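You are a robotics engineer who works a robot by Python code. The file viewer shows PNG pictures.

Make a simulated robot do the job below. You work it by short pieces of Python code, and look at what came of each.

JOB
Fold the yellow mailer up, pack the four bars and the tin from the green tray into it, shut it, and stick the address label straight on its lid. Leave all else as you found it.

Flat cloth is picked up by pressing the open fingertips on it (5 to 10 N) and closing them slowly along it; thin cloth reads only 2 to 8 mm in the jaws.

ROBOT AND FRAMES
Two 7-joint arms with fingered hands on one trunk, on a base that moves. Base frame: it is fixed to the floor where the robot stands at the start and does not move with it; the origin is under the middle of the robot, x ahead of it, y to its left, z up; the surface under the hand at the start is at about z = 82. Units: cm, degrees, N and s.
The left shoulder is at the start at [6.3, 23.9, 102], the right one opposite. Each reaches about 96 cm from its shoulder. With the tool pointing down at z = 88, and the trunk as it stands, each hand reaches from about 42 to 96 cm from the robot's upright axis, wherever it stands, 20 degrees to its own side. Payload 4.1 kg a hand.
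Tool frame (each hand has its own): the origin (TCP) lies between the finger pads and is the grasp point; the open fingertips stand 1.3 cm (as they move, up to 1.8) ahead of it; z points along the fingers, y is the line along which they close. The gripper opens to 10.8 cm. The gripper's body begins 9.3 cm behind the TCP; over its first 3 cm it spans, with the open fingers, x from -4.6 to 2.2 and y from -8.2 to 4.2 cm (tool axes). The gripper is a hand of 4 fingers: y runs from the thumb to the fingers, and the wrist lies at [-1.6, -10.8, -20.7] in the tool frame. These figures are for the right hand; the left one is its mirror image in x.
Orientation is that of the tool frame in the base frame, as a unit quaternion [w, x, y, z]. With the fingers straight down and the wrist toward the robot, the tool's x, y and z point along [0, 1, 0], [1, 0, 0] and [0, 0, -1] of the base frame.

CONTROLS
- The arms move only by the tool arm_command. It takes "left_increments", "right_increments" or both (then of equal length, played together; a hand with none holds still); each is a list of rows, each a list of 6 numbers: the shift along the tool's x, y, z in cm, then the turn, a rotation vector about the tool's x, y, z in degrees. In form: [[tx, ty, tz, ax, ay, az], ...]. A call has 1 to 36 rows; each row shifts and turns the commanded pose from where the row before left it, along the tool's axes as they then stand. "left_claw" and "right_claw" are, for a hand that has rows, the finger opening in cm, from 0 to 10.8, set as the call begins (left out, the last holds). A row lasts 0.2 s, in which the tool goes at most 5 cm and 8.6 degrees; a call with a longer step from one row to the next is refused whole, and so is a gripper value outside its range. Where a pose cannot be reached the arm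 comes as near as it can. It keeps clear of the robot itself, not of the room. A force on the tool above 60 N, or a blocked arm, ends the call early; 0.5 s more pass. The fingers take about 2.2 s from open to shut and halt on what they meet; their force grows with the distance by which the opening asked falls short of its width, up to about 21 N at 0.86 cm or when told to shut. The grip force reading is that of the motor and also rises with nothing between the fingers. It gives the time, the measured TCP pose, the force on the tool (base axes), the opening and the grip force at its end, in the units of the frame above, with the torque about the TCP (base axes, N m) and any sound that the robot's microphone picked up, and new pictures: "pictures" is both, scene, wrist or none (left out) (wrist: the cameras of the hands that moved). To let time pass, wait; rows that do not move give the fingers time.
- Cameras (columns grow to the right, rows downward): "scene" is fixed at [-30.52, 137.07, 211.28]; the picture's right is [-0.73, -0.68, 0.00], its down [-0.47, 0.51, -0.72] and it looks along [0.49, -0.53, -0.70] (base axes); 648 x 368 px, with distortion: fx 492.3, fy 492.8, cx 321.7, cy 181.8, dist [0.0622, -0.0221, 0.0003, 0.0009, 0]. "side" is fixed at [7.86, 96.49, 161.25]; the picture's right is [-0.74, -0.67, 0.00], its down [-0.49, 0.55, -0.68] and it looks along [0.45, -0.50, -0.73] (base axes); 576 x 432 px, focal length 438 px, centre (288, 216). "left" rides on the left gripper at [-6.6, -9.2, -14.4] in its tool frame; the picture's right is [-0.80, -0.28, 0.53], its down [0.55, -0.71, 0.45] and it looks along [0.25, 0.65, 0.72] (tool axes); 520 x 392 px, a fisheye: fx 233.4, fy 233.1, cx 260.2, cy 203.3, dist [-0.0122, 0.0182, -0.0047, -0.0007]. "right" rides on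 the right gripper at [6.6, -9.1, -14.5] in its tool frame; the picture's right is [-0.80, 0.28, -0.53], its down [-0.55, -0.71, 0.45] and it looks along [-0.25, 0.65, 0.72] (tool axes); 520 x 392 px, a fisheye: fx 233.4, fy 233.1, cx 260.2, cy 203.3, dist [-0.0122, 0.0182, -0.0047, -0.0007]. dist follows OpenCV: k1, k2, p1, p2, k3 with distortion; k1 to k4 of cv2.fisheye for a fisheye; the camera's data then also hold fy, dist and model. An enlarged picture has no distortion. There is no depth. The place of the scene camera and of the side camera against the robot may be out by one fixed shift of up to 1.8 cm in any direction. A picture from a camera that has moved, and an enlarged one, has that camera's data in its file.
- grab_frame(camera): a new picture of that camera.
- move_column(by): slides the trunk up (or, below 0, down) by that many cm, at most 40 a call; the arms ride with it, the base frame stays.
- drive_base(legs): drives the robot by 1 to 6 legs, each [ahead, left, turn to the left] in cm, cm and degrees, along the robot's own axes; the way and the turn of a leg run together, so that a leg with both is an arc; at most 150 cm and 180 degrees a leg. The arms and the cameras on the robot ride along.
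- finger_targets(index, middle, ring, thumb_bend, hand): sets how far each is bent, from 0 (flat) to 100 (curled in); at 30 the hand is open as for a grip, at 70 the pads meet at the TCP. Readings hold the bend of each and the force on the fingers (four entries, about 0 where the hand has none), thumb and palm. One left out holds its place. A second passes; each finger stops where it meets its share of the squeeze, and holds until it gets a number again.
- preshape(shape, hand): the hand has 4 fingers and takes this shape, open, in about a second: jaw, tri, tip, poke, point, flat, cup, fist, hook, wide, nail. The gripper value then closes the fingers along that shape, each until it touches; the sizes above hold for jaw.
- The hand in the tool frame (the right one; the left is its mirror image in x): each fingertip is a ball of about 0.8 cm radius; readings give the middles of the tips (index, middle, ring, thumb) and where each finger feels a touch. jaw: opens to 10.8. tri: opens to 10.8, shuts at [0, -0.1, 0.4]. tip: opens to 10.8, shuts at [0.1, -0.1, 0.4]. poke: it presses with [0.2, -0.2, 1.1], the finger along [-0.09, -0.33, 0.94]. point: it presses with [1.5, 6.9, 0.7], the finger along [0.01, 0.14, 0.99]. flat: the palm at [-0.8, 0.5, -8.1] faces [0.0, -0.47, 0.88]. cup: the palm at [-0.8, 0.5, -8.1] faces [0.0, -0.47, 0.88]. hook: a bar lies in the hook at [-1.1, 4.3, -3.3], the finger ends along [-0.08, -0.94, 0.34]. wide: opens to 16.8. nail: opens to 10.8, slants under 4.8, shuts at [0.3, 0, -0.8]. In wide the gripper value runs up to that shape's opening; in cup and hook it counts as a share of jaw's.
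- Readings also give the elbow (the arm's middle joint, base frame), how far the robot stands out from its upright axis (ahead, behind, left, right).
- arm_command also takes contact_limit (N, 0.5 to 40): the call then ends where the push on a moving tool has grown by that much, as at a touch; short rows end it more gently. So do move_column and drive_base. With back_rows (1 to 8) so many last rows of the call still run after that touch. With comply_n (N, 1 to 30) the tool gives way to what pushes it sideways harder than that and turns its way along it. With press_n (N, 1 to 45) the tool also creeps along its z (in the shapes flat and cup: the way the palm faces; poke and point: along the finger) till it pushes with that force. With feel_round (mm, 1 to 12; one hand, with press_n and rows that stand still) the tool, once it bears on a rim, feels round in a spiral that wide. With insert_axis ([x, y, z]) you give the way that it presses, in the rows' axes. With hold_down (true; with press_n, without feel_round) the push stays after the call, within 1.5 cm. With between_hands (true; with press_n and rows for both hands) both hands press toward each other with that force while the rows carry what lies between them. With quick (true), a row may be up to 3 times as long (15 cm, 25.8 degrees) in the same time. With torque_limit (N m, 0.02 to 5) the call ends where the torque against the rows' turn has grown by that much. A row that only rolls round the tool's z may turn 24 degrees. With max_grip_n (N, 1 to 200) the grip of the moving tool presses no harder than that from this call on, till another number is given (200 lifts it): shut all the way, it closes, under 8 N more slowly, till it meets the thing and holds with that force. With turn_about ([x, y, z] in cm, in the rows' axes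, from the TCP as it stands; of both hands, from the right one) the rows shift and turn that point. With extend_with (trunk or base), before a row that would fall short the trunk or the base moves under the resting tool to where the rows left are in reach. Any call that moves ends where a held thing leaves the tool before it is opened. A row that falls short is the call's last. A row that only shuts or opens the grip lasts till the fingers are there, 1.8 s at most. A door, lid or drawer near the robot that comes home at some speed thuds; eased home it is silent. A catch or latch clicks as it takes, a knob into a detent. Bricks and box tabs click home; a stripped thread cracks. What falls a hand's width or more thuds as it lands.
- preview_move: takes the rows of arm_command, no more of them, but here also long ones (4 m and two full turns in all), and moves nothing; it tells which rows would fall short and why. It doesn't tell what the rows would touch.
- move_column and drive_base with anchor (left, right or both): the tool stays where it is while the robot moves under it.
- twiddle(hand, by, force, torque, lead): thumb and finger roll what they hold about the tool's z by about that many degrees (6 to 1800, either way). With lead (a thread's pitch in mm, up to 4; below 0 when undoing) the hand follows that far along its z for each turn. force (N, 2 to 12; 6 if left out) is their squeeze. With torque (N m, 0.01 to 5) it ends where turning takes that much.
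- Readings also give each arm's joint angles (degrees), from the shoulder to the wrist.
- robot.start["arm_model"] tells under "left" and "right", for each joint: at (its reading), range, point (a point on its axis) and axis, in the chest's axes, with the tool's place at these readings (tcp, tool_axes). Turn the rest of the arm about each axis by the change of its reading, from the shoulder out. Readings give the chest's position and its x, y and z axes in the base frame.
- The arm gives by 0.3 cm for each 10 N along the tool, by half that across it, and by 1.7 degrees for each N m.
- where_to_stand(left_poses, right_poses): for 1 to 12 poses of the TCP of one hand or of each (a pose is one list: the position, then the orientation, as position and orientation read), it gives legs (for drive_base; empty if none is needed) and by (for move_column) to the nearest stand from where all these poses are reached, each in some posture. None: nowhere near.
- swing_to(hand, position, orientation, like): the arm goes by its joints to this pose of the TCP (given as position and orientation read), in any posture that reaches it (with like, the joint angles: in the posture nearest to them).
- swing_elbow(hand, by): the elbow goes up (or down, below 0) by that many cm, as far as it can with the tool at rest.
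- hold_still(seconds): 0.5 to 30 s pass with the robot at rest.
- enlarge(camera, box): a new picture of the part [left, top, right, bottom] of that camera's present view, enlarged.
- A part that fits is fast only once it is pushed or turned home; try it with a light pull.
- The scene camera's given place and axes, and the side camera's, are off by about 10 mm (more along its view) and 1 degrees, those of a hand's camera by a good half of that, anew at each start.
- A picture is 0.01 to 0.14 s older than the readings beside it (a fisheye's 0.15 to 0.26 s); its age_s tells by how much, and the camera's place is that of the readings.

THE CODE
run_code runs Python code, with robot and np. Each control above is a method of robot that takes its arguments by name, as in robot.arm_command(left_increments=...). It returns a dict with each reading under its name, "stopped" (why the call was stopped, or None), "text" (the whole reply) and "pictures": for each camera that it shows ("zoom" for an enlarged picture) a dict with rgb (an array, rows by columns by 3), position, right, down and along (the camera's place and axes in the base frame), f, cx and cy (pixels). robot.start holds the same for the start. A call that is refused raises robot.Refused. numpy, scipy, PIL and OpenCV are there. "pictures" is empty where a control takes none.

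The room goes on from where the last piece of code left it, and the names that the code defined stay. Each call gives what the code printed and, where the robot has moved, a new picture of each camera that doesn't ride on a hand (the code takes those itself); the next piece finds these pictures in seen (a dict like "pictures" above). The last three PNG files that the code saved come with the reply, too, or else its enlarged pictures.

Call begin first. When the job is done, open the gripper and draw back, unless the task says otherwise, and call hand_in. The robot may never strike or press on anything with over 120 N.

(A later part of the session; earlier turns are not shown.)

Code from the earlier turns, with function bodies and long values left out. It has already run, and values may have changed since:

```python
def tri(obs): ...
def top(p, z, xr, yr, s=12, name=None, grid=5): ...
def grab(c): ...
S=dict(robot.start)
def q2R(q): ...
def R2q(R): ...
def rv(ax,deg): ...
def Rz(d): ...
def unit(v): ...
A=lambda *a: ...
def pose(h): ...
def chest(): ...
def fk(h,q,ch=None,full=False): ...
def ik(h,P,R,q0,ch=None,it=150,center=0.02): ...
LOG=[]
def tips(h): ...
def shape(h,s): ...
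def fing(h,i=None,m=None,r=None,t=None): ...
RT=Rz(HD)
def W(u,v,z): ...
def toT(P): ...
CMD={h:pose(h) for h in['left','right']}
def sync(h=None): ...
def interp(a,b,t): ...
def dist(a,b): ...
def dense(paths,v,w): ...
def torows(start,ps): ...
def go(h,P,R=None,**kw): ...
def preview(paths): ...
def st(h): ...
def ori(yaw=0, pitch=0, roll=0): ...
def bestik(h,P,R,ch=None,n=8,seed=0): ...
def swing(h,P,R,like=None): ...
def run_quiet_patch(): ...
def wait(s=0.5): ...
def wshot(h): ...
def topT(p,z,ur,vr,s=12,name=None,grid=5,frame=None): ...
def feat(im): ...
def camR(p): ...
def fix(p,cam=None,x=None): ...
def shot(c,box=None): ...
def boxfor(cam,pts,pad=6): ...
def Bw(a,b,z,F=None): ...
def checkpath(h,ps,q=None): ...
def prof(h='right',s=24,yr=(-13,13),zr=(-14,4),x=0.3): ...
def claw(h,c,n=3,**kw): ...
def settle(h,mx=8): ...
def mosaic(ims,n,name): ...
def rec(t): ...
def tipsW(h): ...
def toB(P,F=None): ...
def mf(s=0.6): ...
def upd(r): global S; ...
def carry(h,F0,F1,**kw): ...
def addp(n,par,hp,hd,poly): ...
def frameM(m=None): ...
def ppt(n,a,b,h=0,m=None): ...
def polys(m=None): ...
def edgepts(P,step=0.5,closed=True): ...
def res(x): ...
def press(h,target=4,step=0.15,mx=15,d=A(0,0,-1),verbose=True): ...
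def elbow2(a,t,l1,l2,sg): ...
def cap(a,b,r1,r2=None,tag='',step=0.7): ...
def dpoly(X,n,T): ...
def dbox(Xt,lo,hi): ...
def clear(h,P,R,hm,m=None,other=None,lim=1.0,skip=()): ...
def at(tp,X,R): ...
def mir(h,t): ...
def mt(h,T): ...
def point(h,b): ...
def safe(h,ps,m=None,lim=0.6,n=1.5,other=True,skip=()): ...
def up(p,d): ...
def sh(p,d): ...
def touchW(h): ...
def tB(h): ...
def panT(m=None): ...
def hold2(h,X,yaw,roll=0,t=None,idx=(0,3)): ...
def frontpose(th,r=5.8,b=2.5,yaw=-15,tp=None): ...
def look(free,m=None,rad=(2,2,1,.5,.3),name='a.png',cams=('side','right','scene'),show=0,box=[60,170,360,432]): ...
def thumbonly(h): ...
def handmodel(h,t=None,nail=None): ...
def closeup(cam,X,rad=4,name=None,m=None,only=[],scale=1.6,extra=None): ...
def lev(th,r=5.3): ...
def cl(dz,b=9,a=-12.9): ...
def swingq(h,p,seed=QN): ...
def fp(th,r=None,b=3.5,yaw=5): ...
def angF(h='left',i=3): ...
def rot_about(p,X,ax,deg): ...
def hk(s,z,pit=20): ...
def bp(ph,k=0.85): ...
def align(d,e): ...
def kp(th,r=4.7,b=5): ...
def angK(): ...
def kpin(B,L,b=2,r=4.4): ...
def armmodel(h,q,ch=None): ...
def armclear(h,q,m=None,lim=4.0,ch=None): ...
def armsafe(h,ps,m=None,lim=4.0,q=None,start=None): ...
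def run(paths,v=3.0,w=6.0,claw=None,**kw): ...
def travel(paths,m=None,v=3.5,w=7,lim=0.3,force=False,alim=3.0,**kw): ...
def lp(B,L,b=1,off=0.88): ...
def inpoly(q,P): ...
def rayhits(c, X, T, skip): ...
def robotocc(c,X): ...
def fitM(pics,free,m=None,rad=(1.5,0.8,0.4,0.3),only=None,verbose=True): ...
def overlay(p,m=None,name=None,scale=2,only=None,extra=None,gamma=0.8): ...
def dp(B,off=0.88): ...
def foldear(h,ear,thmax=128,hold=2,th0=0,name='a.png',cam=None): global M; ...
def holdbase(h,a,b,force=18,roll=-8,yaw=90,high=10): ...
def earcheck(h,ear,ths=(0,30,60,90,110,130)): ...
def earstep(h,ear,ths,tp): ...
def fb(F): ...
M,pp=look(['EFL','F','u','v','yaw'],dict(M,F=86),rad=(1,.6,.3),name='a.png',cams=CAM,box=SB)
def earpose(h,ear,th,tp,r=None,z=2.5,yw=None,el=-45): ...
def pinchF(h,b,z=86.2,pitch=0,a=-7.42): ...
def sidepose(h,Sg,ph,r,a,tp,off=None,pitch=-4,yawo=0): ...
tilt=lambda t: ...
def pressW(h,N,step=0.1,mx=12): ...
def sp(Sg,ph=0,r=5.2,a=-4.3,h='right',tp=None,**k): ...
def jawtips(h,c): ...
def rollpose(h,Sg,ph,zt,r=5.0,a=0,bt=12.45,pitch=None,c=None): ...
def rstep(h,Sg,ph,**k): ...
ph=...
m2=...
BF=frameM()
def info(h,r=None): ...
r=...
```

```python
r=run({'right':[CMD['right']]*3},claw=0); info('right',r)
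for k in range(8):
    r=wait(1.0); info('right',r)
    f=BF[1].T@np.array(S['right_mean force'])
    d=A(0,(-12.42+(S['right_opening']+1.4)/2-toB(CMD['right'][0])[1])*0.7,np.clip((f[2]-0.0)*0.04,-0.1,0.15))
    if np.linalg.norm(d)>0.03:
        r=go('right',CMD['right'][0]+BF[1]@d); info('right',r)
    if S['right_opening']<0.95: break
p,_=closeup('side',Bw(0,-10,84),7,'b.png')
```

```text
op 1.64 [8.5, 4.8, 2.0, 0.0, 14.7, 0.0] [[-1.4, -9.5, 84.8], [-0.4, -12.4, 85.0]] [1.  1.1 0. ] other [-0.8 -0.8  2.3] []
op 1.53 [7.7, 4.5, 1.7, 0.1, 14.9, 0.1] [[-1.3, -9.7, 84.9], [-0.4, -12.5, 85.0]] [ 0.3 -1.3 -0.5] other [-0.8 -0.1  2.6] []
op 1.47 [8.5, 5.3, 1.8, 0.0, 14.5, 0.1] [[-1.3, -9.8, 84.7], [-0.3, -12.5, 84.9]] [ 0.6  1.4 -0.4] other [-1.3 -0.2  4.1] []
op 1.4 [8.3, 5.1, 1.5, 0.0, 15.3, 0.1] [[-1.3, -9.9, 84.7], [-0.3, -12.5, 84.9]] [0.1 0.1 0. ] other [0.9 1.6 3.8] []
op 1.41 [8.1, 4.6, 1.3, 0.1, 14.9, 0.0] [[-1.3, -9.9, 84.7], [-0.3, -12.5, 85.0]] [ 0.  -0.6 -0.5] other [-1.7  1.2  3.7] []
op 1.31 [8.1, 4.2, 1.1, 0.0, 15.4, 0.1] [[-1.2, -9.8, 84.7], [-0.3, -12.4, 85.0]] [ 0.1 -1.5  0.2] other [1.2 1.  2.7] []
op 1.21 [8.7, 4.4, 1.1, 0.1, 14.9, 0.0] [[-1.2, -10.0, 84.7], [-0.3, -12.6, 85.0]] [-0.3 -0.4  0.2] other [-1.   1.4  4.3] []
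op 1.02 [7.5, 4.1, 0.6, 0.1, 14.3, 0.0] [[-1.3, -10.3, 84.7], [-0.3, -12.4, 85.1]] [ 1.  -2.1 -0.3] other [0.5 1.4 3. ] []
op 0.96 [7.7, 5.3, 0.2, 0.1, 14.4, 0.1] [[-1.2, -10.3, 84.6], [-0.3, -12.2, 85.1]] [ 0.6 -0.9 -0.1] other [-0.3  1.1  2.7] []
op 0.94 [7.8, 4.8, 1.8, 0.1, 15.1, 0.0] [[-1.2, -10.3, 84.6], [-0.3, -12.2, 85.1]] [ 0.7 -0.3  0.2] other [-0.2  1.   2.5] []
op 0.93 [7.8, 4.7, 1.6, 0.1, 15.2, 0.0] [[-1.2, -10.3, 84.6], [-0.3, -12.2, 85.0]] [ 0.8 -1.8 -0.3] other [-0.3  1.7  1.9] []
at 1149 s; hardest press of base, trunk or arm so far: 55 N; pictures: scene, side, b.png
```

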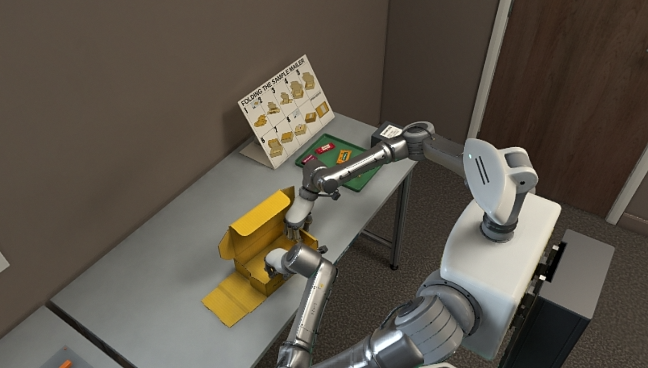

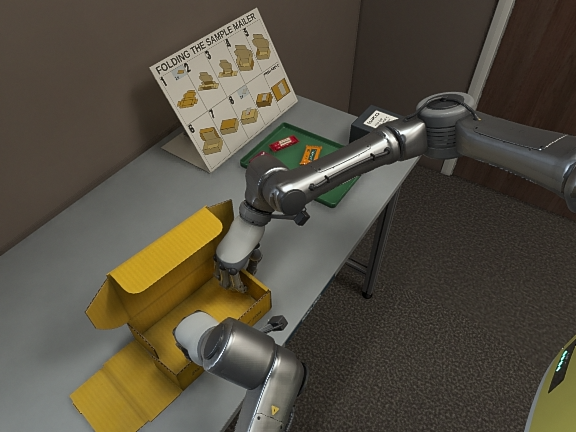

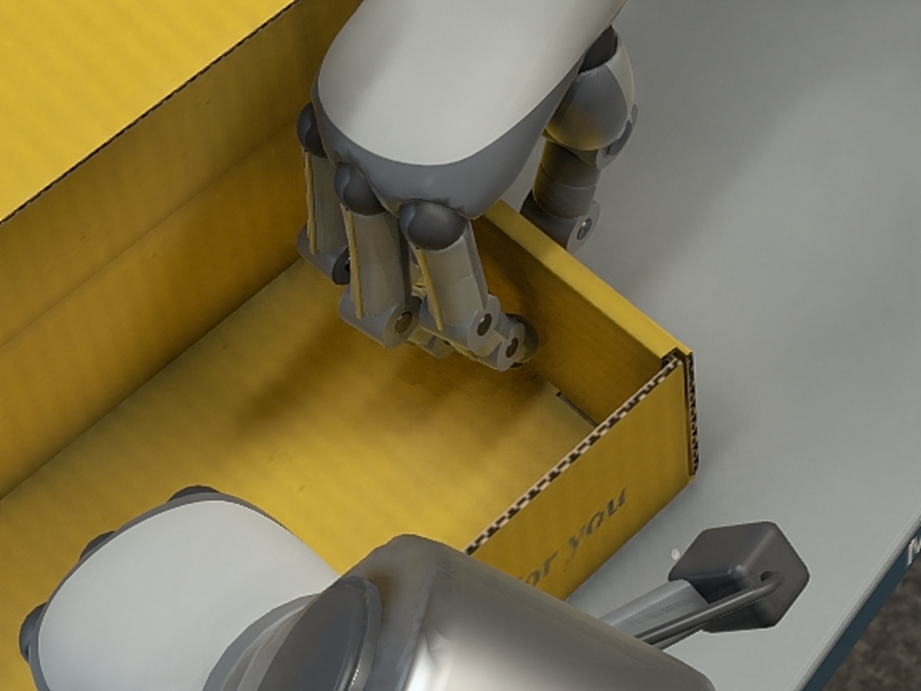

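```python
print(type(LOG),len(LOG),type(LOG[-1]))
print([k for k in S if k not in robot.start])
for k in range(3):
    r=wait(3.0); info('right',r)
print([l for l in r['text'].split('\n') if l.split(':')[0] not in robot.start])
r=run({'right':[CMD['right']]*3},claw=1.6); info('right',r)
r=run({'right':[CMD['right']]*3},claw=3.0); r=wait(1); info('right',r)
p,_=closeup('side',Bw(0,-10,84),7,'b.png')
```

```text
<class 'list'> 893 <class 'dict'>
['left_mean force', 'right_mean force', "right joints allow a turn about the tool's z of", "left joints allow a turn about the tool's z of", 'right_touch', 'left_touch', 'right hand out of reach, approached as far as the arm can', 'the left forearm leant on something, up to 39 N', 'hardest press of base, trunk or arm so far', 'the left forearm leant on something, up to 43 N', 'the left forearm leant on something, up to 59 N', 'stops so far', 'stopped in row 2 (left hand)', 'the left forearm leant on something, up to 32 N', 'the left forearm leant on something, up to 31 N']
op 0.86 [7.8, 5.5, 2.6, 0.0, 15.1, 0.0] [[-1.1, -10.3, 84.6], [-0.3, -12.5, 85.0]] [0.8 1.2 0.4] other [-0.3  0.5  3.1] []
op 0.72 [8.4, 5.4, 2.4, 0.0, 15.4, 0.1] [[-1.0, -10.3, 84.7], [-0.2, -12.4, 84.9]] [-0.4  0.7  1.2] other [-0.1 -0.2  3.1] []
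op 0.72 [9.1, 4.7, 2.2, 0.0, 15.7, 0.0] [[-1.1, -10.4, 84.7], [-0.2, -12.4, 84.9]] [ 0.6  0.9 -0.2] other [-0.8 -0.2  3.7] []
['left_mean force: [-0.16, 0.3, 2.95]', 'left_touch: [[-0.85, -0.24, 0.36], [1.08, -0.17, 0.18], [2.68, -0.22, -0.03], [-0.14, -0.5, 0.33]]', 'right_mean force: [0.19, 0.45, 0.07]', 'right_touch: [[0.96, 0.43, 0.4], [-0.97, 0.42, 0.46], [-2.73, 0.4, -0.05], [0.1, -0.47, 0.23]]', 'hardest press of base, trunk or arm so far: 55 N', 'stops so far: 1']
  >> ['heard: click, click, click, click']
op 1.68 [0.1, 0.1, 0.0, 0.0, 0.0, 0.1] [[-1.1, -9.9, 84.7], [-0.2, -12.9, 84.9]] [ 0.1 -0.2  0.3] other [-0.5 -0.8  2.8] ['heard: click, click, click, click']
op 3.06 [0.0, 0.0, 0.0, 0.0, 0.1, 0.0] [[-1.2, -9.1, 84.7], [-0.2, -13.5, 84.9]] [-0.1 -0.3  0.4] other [-0.6  1.2  2.1] []
at 1162 s; hardest press of base, trunk or arm so far: 55 N; pictures: scene, side, b.png
```

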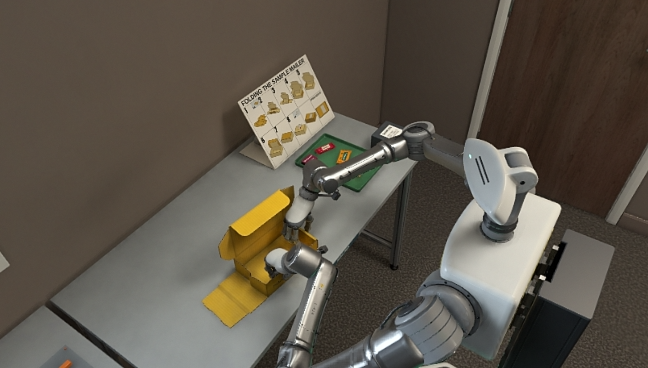

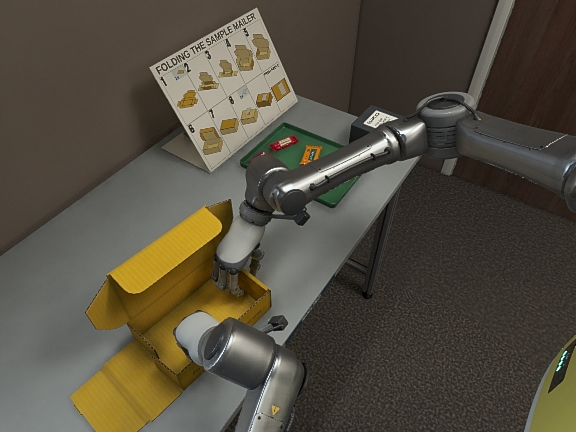

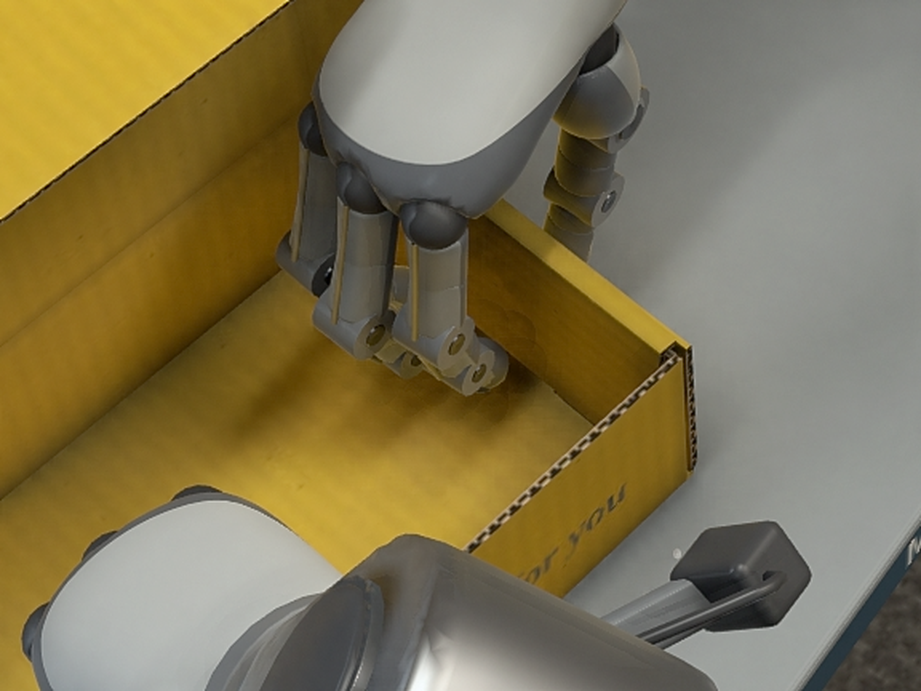

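```python
M.update(SR=89,TR=90,IR=88)
p0=CMD['right']
travel({'right':[up(p0,7),sh(p0,BF[1]@A(-2,-8,12))]},lim=0.0)
m2,pics=look(['u','v','yaw','SR','TR','IR','B','L','F','DR','DL','K'],name='a.png',cams=('side','left','right','scene'))
p,_=closeup('side',Bw(0,-10.5,84),6,'b.png')
p,_=closeup('right',Bw(0,-10.5,86),9,'c.png')
st('left')
```

```text
NOT CLEAR right {'K:palm': -1.6, 'K:ring': -1.0} {}
Traceback (most recent call last):
  File "code118", line 3, in <module>
    travel({'right':[up(p0,7),sh(p0,BF[1]@A(-2,-8,12))]},lim=0.0)
    ~~~~~~^^^^^^^^^^^^^^^^^^^^^^^^^^^^^^^^^^^^^^^^^^^^^^^^^^^^^^^
  File "code65", line 49, in travel
    if not force or any(k.split(':')[0] in OBS for k in s2): raise RuntimeError('not clear')
                                                             ^^^^^^^^^^^^^^^^^^^^^^^^^^^^^^^
RuntimeError: not clear
at 1162 s; hardest press of base, trunk or arm so far: 55 N; pictures: none, as the robot has not moved
```

```python
p1=sh(p0,BF[1]@A(-3,0,0.5))
travel({'right':[p1,up(p1,5.5),sh(p1,BF[1]@A(-1,-8,9))]},lim=0.0)
m2,pics=look(['u','v','yaw','SR','TR','IR','B','L','F','DR','DL','K'],name='a.png',cams=('side','left','right','scene'))
p,_=closeup('side',Bw(0,-10.5,84),6,'b.png')
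p,_=closeup('right',Bw(0,-10.5,86),9,'c.png')
st('left')
```

```text
{'u': 16.0, 'v': 4.1, 'yaw': -7.7, 'SR': 87.8, 'TR': 49.5, 'IR': 125.6, 'B': 91.5, 'L': -2.3, 'F': 91.0, 'DR': 1.9, 'DL': 15.4, 'K': 103.1} n 2019 med 0.049
left uvz [ 9.53  9.08 85.83] err [-0.05  0.    0.01] F [-1.1 -0.6  3.2] ff [9.7, 3.8, 2.9, 0.0, 17.4, 0.0] q [35, 35, -57, 117, 14, -82, 63]
at 1164 s; hardest press of base, trunk or arm so far: 55 N; pictures: scene, side, a.png, b.png, c.png
```

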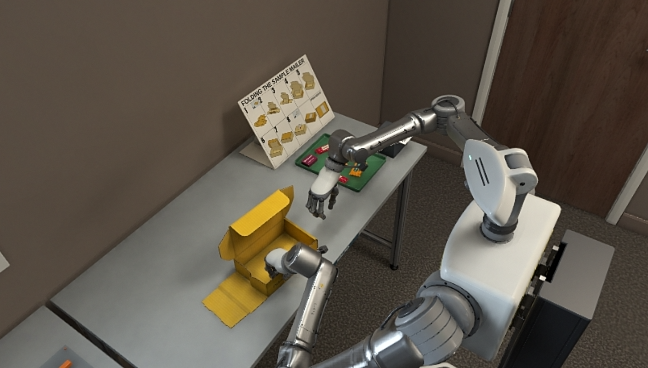

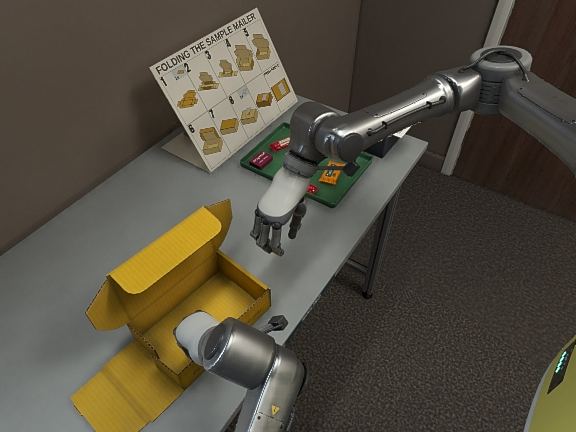

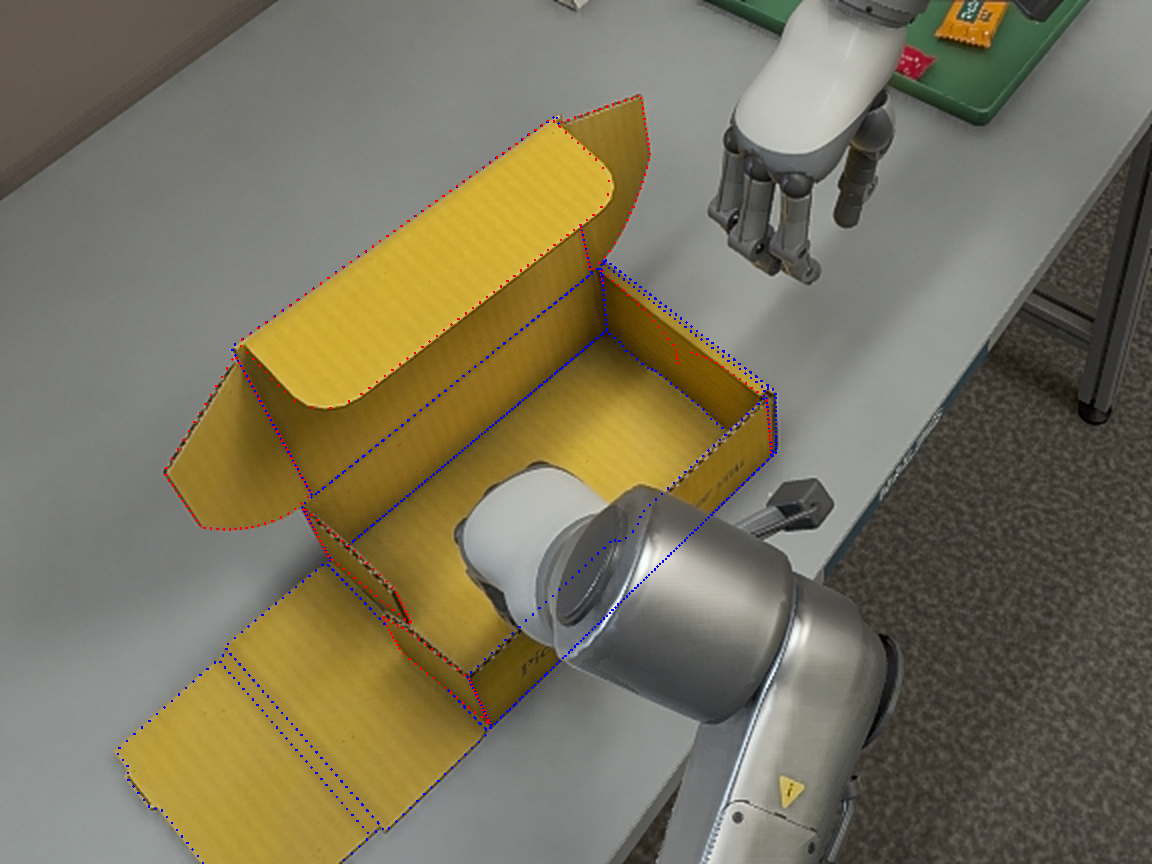

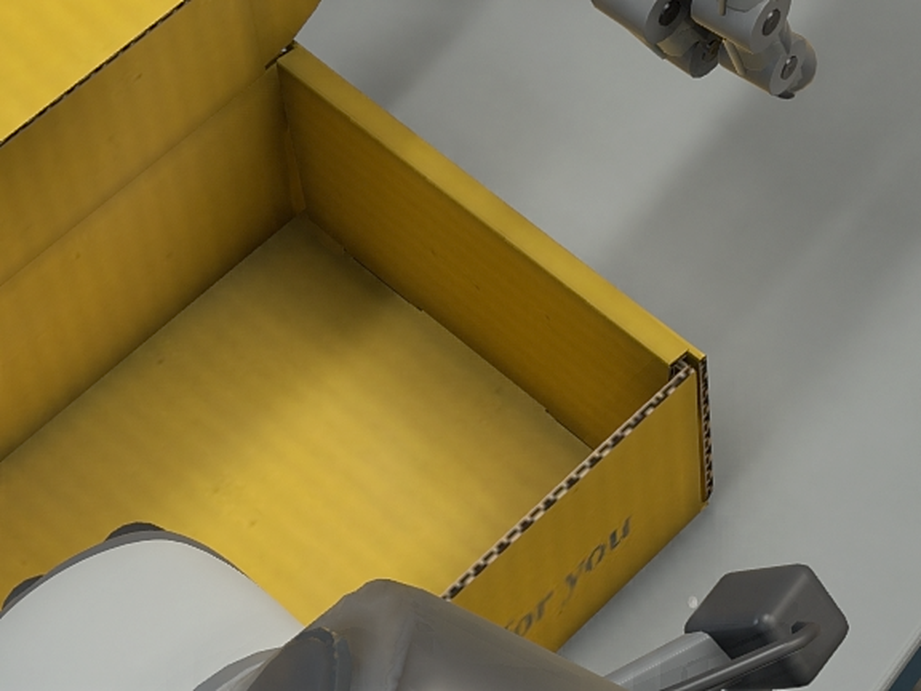

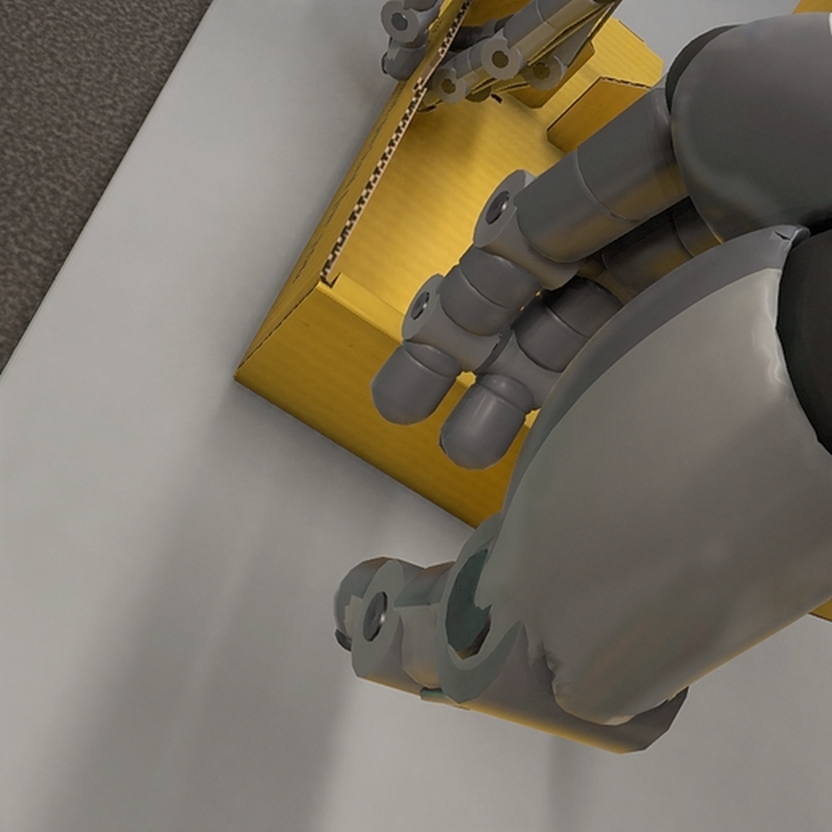

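```python
M.update(m2); M.update(SR=88.5,TR=90,IR=87,EFR=90,EBR=90); BF=frameM(); Y=M['yaw']
go('left',CMD['left'][0]+A(0,0,0.1)); claw('left',4.5,n=5); settle('left'); sync('left')
p0=CMD['left']
travel({'left':[up(p0,7),(Bw(-10,20,96),ori(Y-45,0))]},lim=0.0)
m2,pics=look(['u','v','yaw','B','L','F','DL','EFL','EBL'],name='a.png',cams=('side','left','right','scene')); M.update(m2); BF=frameM(); Y=M['yaw']
claw('right',5); 
pF=pinchF('right',-3.5,pitch=1)
travel({'right':[(Bw(-9,-14,96),ori(Y+45,0)),up(pF,8),pF]})
claw('right',0,n=8,max_grip_n=21); settle('right'); st('right'); print(S['right_opening'],tB('right'))
tl=point('left',0); print(tl)
m2,pics=look(['u','v','yaw','B','L','F','DL','EFL','EBL'],name='a.png',cams=('side','left','right','scene')); M.update(m2); BF=frameM(); Y=M['yaw']
```

```text
{'u': 16.0, 'v': 4.0, 'yaw': -7.6, 'B': 91.8, 'L': -2.9, 'F': 90.9, 'DL': 14.5, 'EFL': 84.7, 'EBL': 93.7} n 2111 med 0.057
right uvz [ 8.32  1.43 86.23] err [ 0.15 -0.09 -0.27] F [ 0.1 -0.1 -0.6] ff [13.5, 6.0, 3.0, 0.0, 22.5, 0.0] q [53, 24, -75, 110, 18, -97, 96]
0.0 [[-7.56, -2.65, 85.84], [-7.56, -4.48, 85.85], [-7.52, -6.22, 86.16], [-7.79, -3.52, 86.01]]
[-1.17  9.08 -1.31]
{'u': 15.9, 'v': 3.8, 'yaw': -11.1, 'B': 91.9, 'L': -2.9, 'F': 90.7, 'DL': 15.2, 'EFL': 92.8, 'EBL': 94.4} n 1712 med 0.051
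at 1185 s; hardest press of base, trunk or arm so far: 55 N; pictures: scene, side, a.png
```

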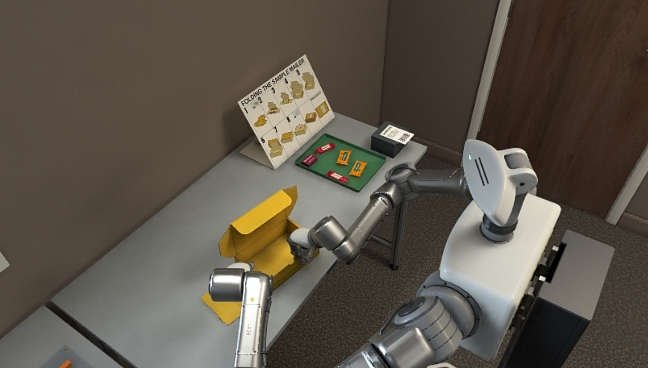

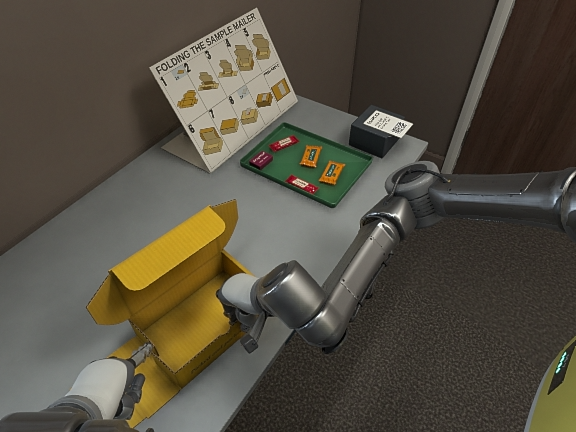

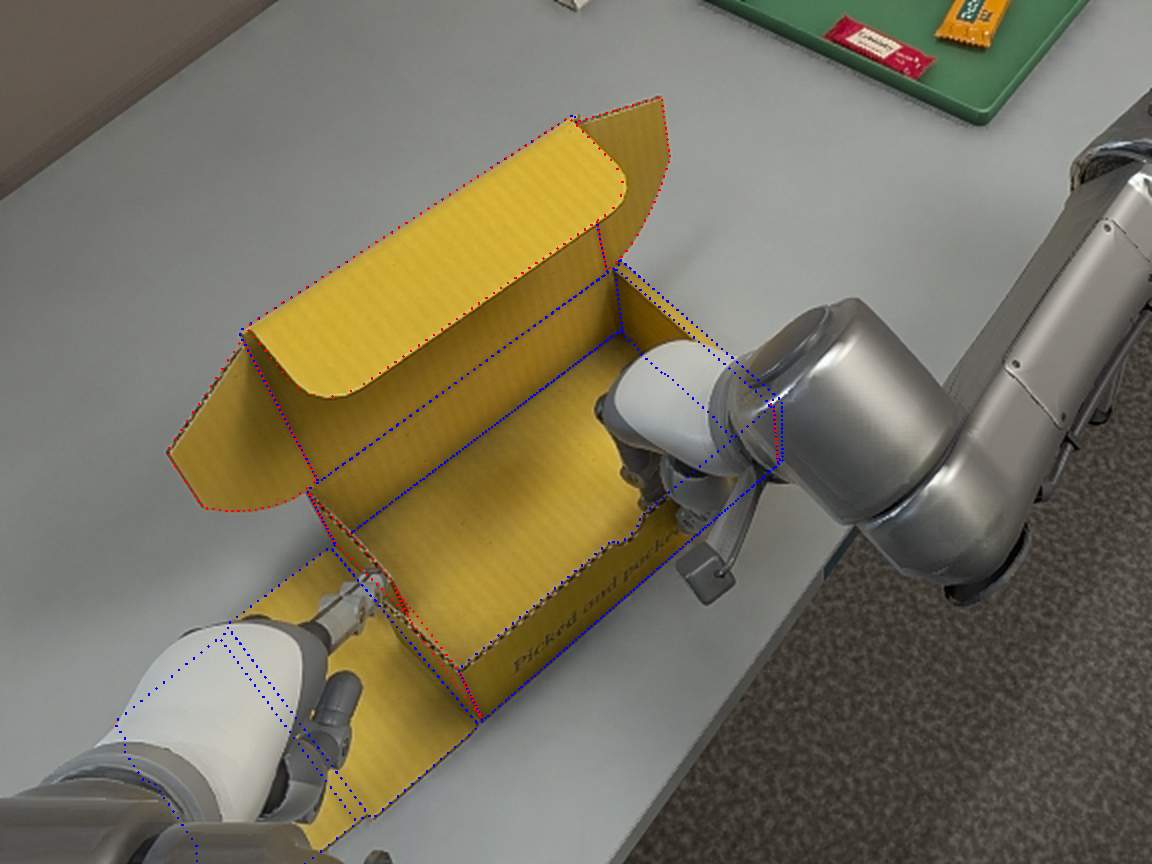

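```python
fing('left',i=0); settle('left'); wait(1); tl=tips('left')[0]; print(tl,S['left_bend'],S['left_finger forces'])
pc_=rot_about(CMD['right'],Bw(0,0,82),[0,0,1],12); pc_=sh(pc_,RT@A(0.5,-2,0))
print(preview({'right':[pc_]}))
run({'right':[up(CMD['right'],0.1),up(pc_,0.1)]},v=0.6,w=1.5); run({'right':[pc_]})
m2,pics=look(['u','v','yaw','B','L','F','DL','EFL','EBL'],dict(M,yaw=M['yaw']+11,u=M['u']+0.5,v=M['v']-2),name='a.png',cams=('side','left','right','scene')); M.update(m2); BF=frameM(); Y=M['yaw']
st('right'); st('left')
def dlpose(th,s=8.5,d=4.7,yw=-25,L=None):
    mm=dict(M,DL=th,L=M['L'] if L is None else L)
    return at(tl,ppt('DL',14.25+s,10.5+d,0.88,mm),ori(Y+yw,5)),mm
for th,L in[(25,None),(15,None),(0,-6),(-20,-10)]:
    (P,R),mm=dlpose(th,L=L); print(th,np.round(toB(P+R@tl),1),clear('left',P,R,handmodel('left'),mm,(pose('right'),handmodel('right')),0.8),checkpath('left',[(P,R)]))
```

```text
[-1.06  9.24 -1.39] [9.0, 99.0, 100.0, 99.0] [0.0, 0.1, 0.1, 0.2, 0.1, 0.1]
every row is in reach
right fingertips at the last pose, as now bent (base frame): [[43.1, 70.3, 85.7], [43.5, 68.3, 85.8], [43.9, 66.6, 86.2], [42.0, 69.0, 85.9]]
{'u': 16.4, 'v': 1.8, 'yaw': 1.5, 'B': 92.7, 'L': -3.3, 'F': 89.5, 'DL': 15.6, 'EFL': 85.6, 'EBL': 95.0} n 1810 med 0.087
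right uvz [ 9.42 -2.41 86.18] err [ 0.11 -0.38 -0.32] F [ 0.4 -0.8  0.2] ff [16.3, 5.9, 2.8, 0.0, 25.2, 0.0] q [52, 33, -75, 114, 19, -85, 86]
left uvz [ 8.57 25.16 96.22] err [-0.17 -0.05  0.22] F [-0.6  0.2  0.1] ff [0.0, 0.0, 0.0, 0.0, 0.0, 0.0] q [39, 69, -42, 122, 74, -57, 4]
25 [ 4.4 14.4 97.5] {'DL:idx': 0.7, 'DL:idxtip': 0.0} [([38, 57, -46, 122, 39, -65, 44], np.float64(0.0), np.float64(0.0), 22, [-21.0, 52.0, 109.0])]
15 [ 5.2 14.8 97.4] {'DL:idxtip': 0.0} [([38, 57, -46, 121, 40, -64, 43], np.float64(0.0), np.float64(0.0), 23, [-21.0, 52.0, 109.0])]
0 [ 6.7 15.2 97.5] {'DL:idxtip': 0.0} [([40, 57, -46, 118, 42, -63, 41], np.float64(0.0), np.float64(0.0), 26, [-20.0, 52.0, 109.0])]
-20 [ 9.  15.2 97.3] {'DL:idxtip': 0.0} [([41, 55, -46, 114, 43, -62, 39], np.float64(0.0), np.float64(0.0), 30, [-19.0, 51.0, 109.0])]
at 1192 s; hardest press of base, trunk or arm so far: 55 N; pictures: scene, side, a.png
```

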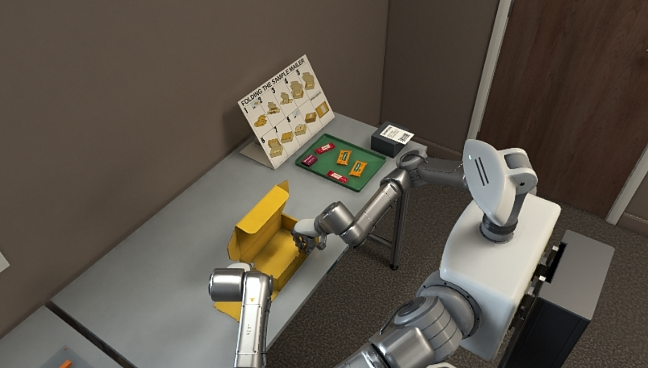

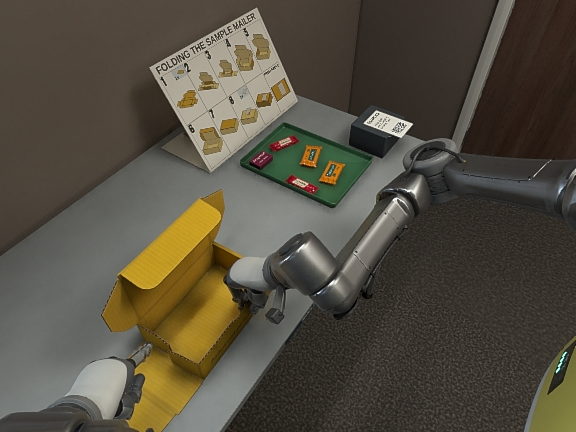

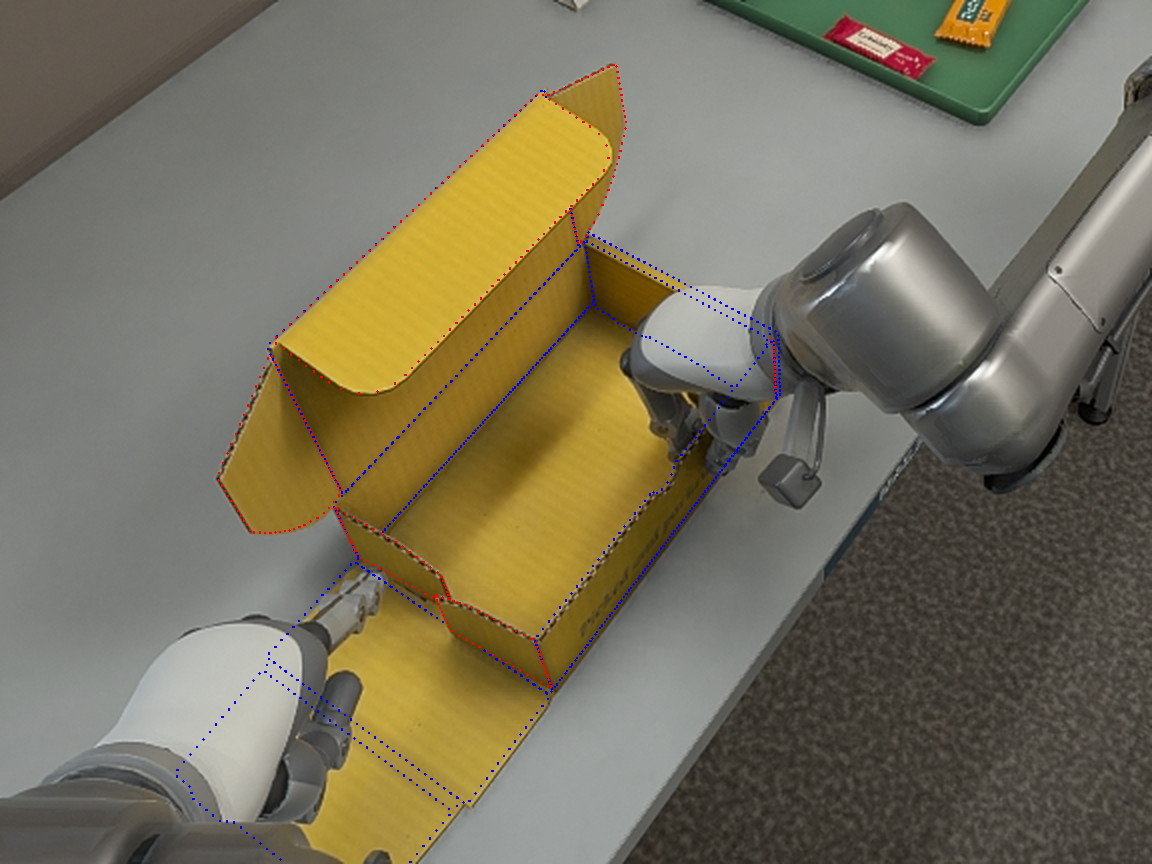

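```python
fing('left',i=30); settle('left'); print(S['left_bend'])
fing('left',i=0); print(S['left_bend']); settle('left'); print(S['left_bend'],tips('left')[0])
if S['left_bend'][0]>2:
    shape('left','point'); settle('left'); print(S['left_bend'],tips('left'))
    fing('left',i=0); print(S['left_bend']); settle('left'); print(S['left_bend'],tips('left'))
```

```text
[30.0, 99.0, 100.0, 99.0]
[15.0, 99.0, 100.0, 99.0]
[0.0, 99.0, 100.0, 99.0] [-1.34 10.41 -2.7 ]
at 1198 s; hardest press of base, trunk or arm so far: 55 N; pictures: scene, side
```

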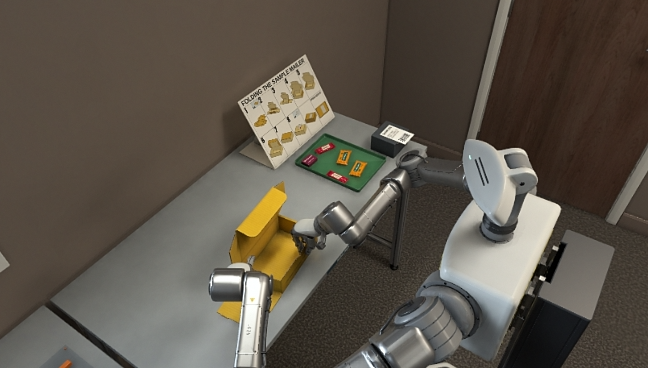

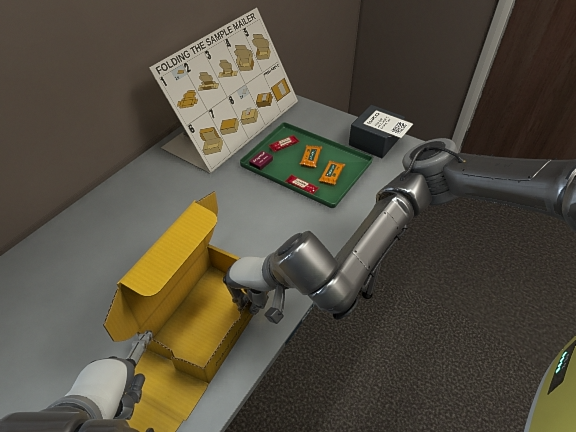

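```python
tl=tips('left')[0]
st('right'); print(tips('right'))
m2,pics=look(['u','v','yaw','B','L','F','DL','EFL','EBL'],dict(M,yaw=5),name='b.png',cams=('side','left','right','scene'))
pressW('right',6)
m2,pics=look(['u','v','yaw','B','L','F','DL','EFL','EBL'],m2,name='a.png',cams=('side','left','right','scene')); M.update(m2); BF=frameM(); Y=M['yaw']
st('right'); print(tB('right'))
```

```text
right uvz [ 9.37 -2.15 86.31] err [ 0.06 -0.12 -0.19] F [ 0.3 -0.1 -0.5] ff [15.1, 6.2, 3.8, 0.0, 25.2, 0.1] q [52, 33, -75, 113, 20, -85, 86]
[[ 1.28  0.11  0.47]
 [-0.95  0.21  0.4 ]
 [-2.81  0.28  0.03]
 [ 0.11 -1.19  0.26]]
{'u': 15.9, 'v': 2.3, 'yaw': 6.0, 'B': 92.8, 'L': -3.8, 'F': 90.2, 'DL': 14.9, 'EFL': 84.9, 'EBL': 93.7} n 1704 med 0.083
pressW right [-0.23 -0.49  6.23] [12.4, 7.6, 3.5, 0.0, 24.4, 0.0] [ 9.31 -2.03 86.1 ]
{'u': 16.2, 'v': 1.9, 'yaw': 2.1, 'B': 92.0, 'L': -2.8, 'F': 90.4, 'DL': 14.9, 'EFL': 86.4, 'EBL': 94.4} n 1788 med 0.048
right uvz [ 9.26 -2.28 86.16] err [-0.05 -0.24  0.06] F [-0.5 -0.7  5.8] ff [12.4, 7.6, 3.5, 0.0, 24.4, 0.0] q [52, 33, -75, 113, 20, -85, 86]
[[-7.26, -3.03, 85.62], [-7.34, -5.0, 85.79], [-7.28, -6.6, 86.26], [-7.54, -3.85, 85.86]]
at 1203 s; hardest press of base, trunk or arm so far: 55 N; pictures: scene, side, b.png, a.png
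```

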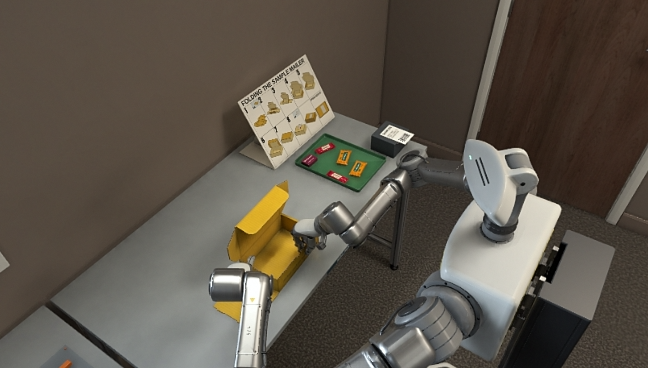

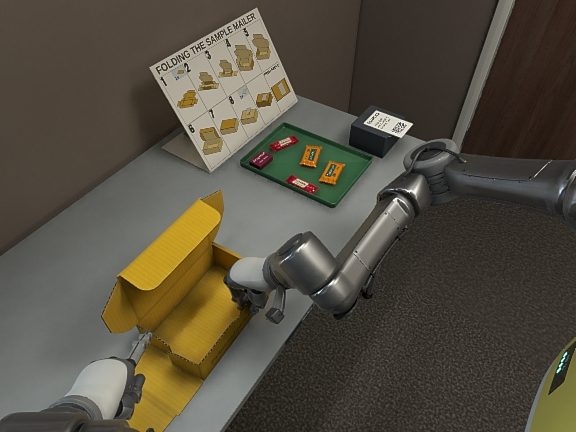

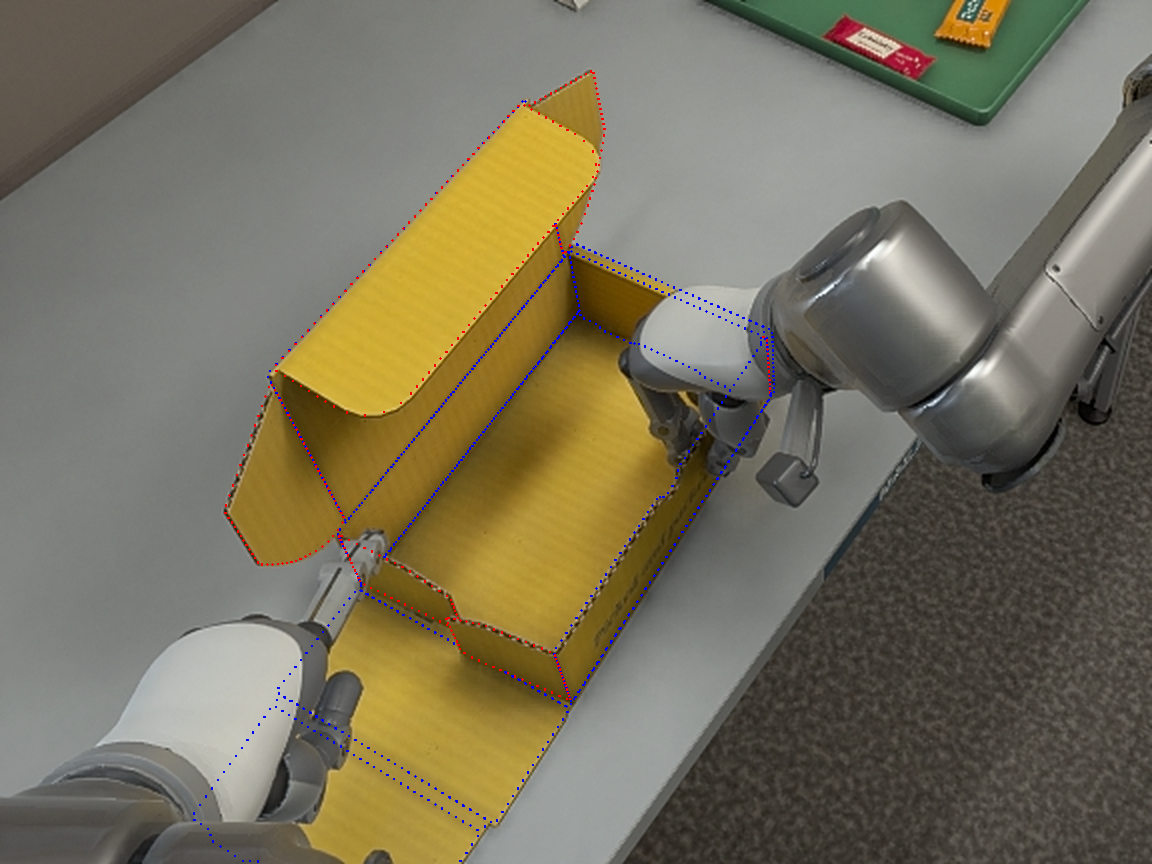

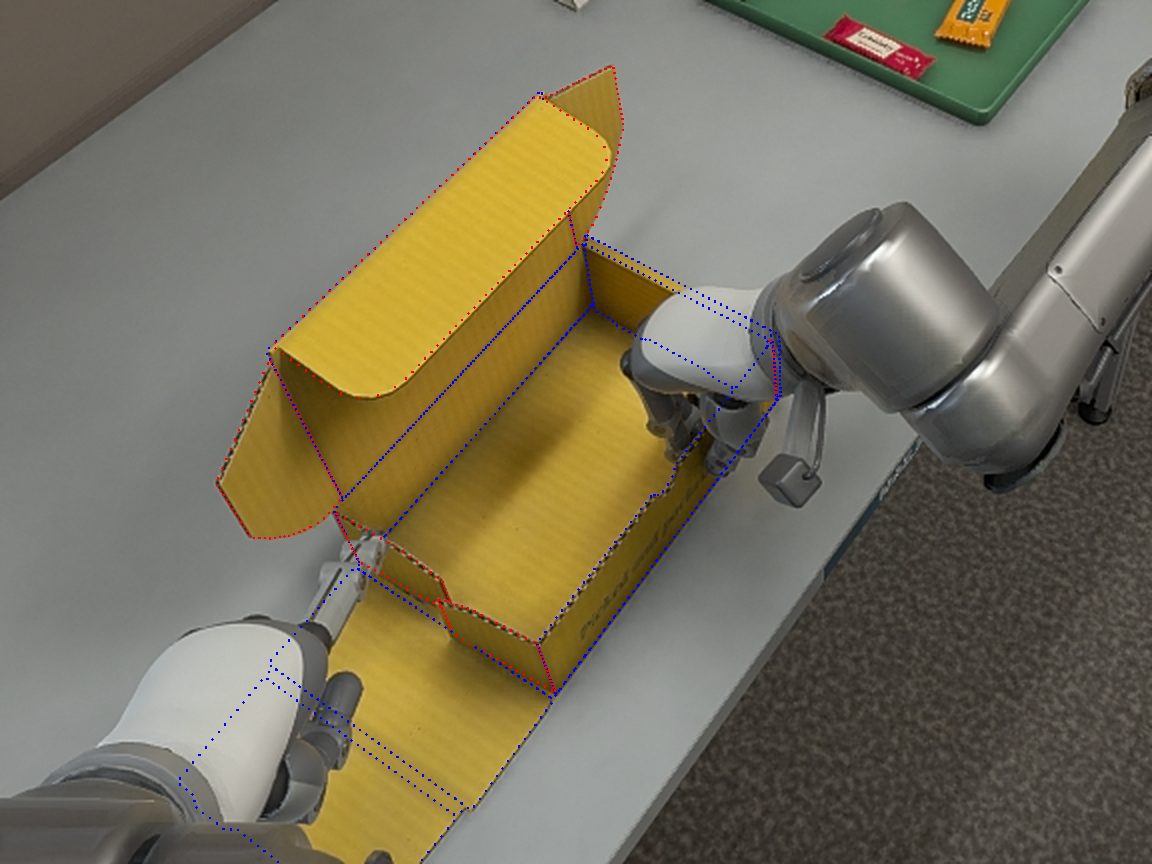

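```python
pressW('right',9)
p0=dlpose(28)[0]
travel({'left':[sh(p0,BF[1]@A(-4,2,0)),p0]},lim=0.2)
for th,L in[(15,None),(5,-4),(-5,-6),(-15,-8)]:
    run({'left':[dlpose(th,L=L)[0]]},v=0.5); print(th,S['left_finger forces'],tB('left')[0])
m2,pics=look(['u','v','yaw','L','DL'],dict(M,DL=-5,L=-6),name='a.png',cams=('side','left','right','scene'))
```

```text
pressW right [-1.54 -2.14 10.66] [12.8, 7.4, 3.1, 0.0, 24.6, 0.1] [ 9.31 -2.03 85.9 ]
15 [0.7, 0.0, 0.1, 0.1, 0.0, 0.0] [6.14, 14.62, 97.58]
5 [0.7, 0.1, 0.1, 0.0, 0.0, 0.0] [7.52, 14.69, 98.16]
-5 [0.7, 0.0, 0.0, 0.0, 0.0, 0.0] [8.58, 14.93, 98.22]
-15 [1.1, 0.0, 0.0, 0.0, 0.1, 0.1] [9.63, 14.71, 98.36]
{'u': 16.4, 'v': 1.8, 'yaw': 0.8, 'L': -18.2, 'DL': 7.0} n 1705 med 0.064
at 1213 s; hardest press of base, trunk or arm so far: 55 N; pictures: scene, side, a.png
```

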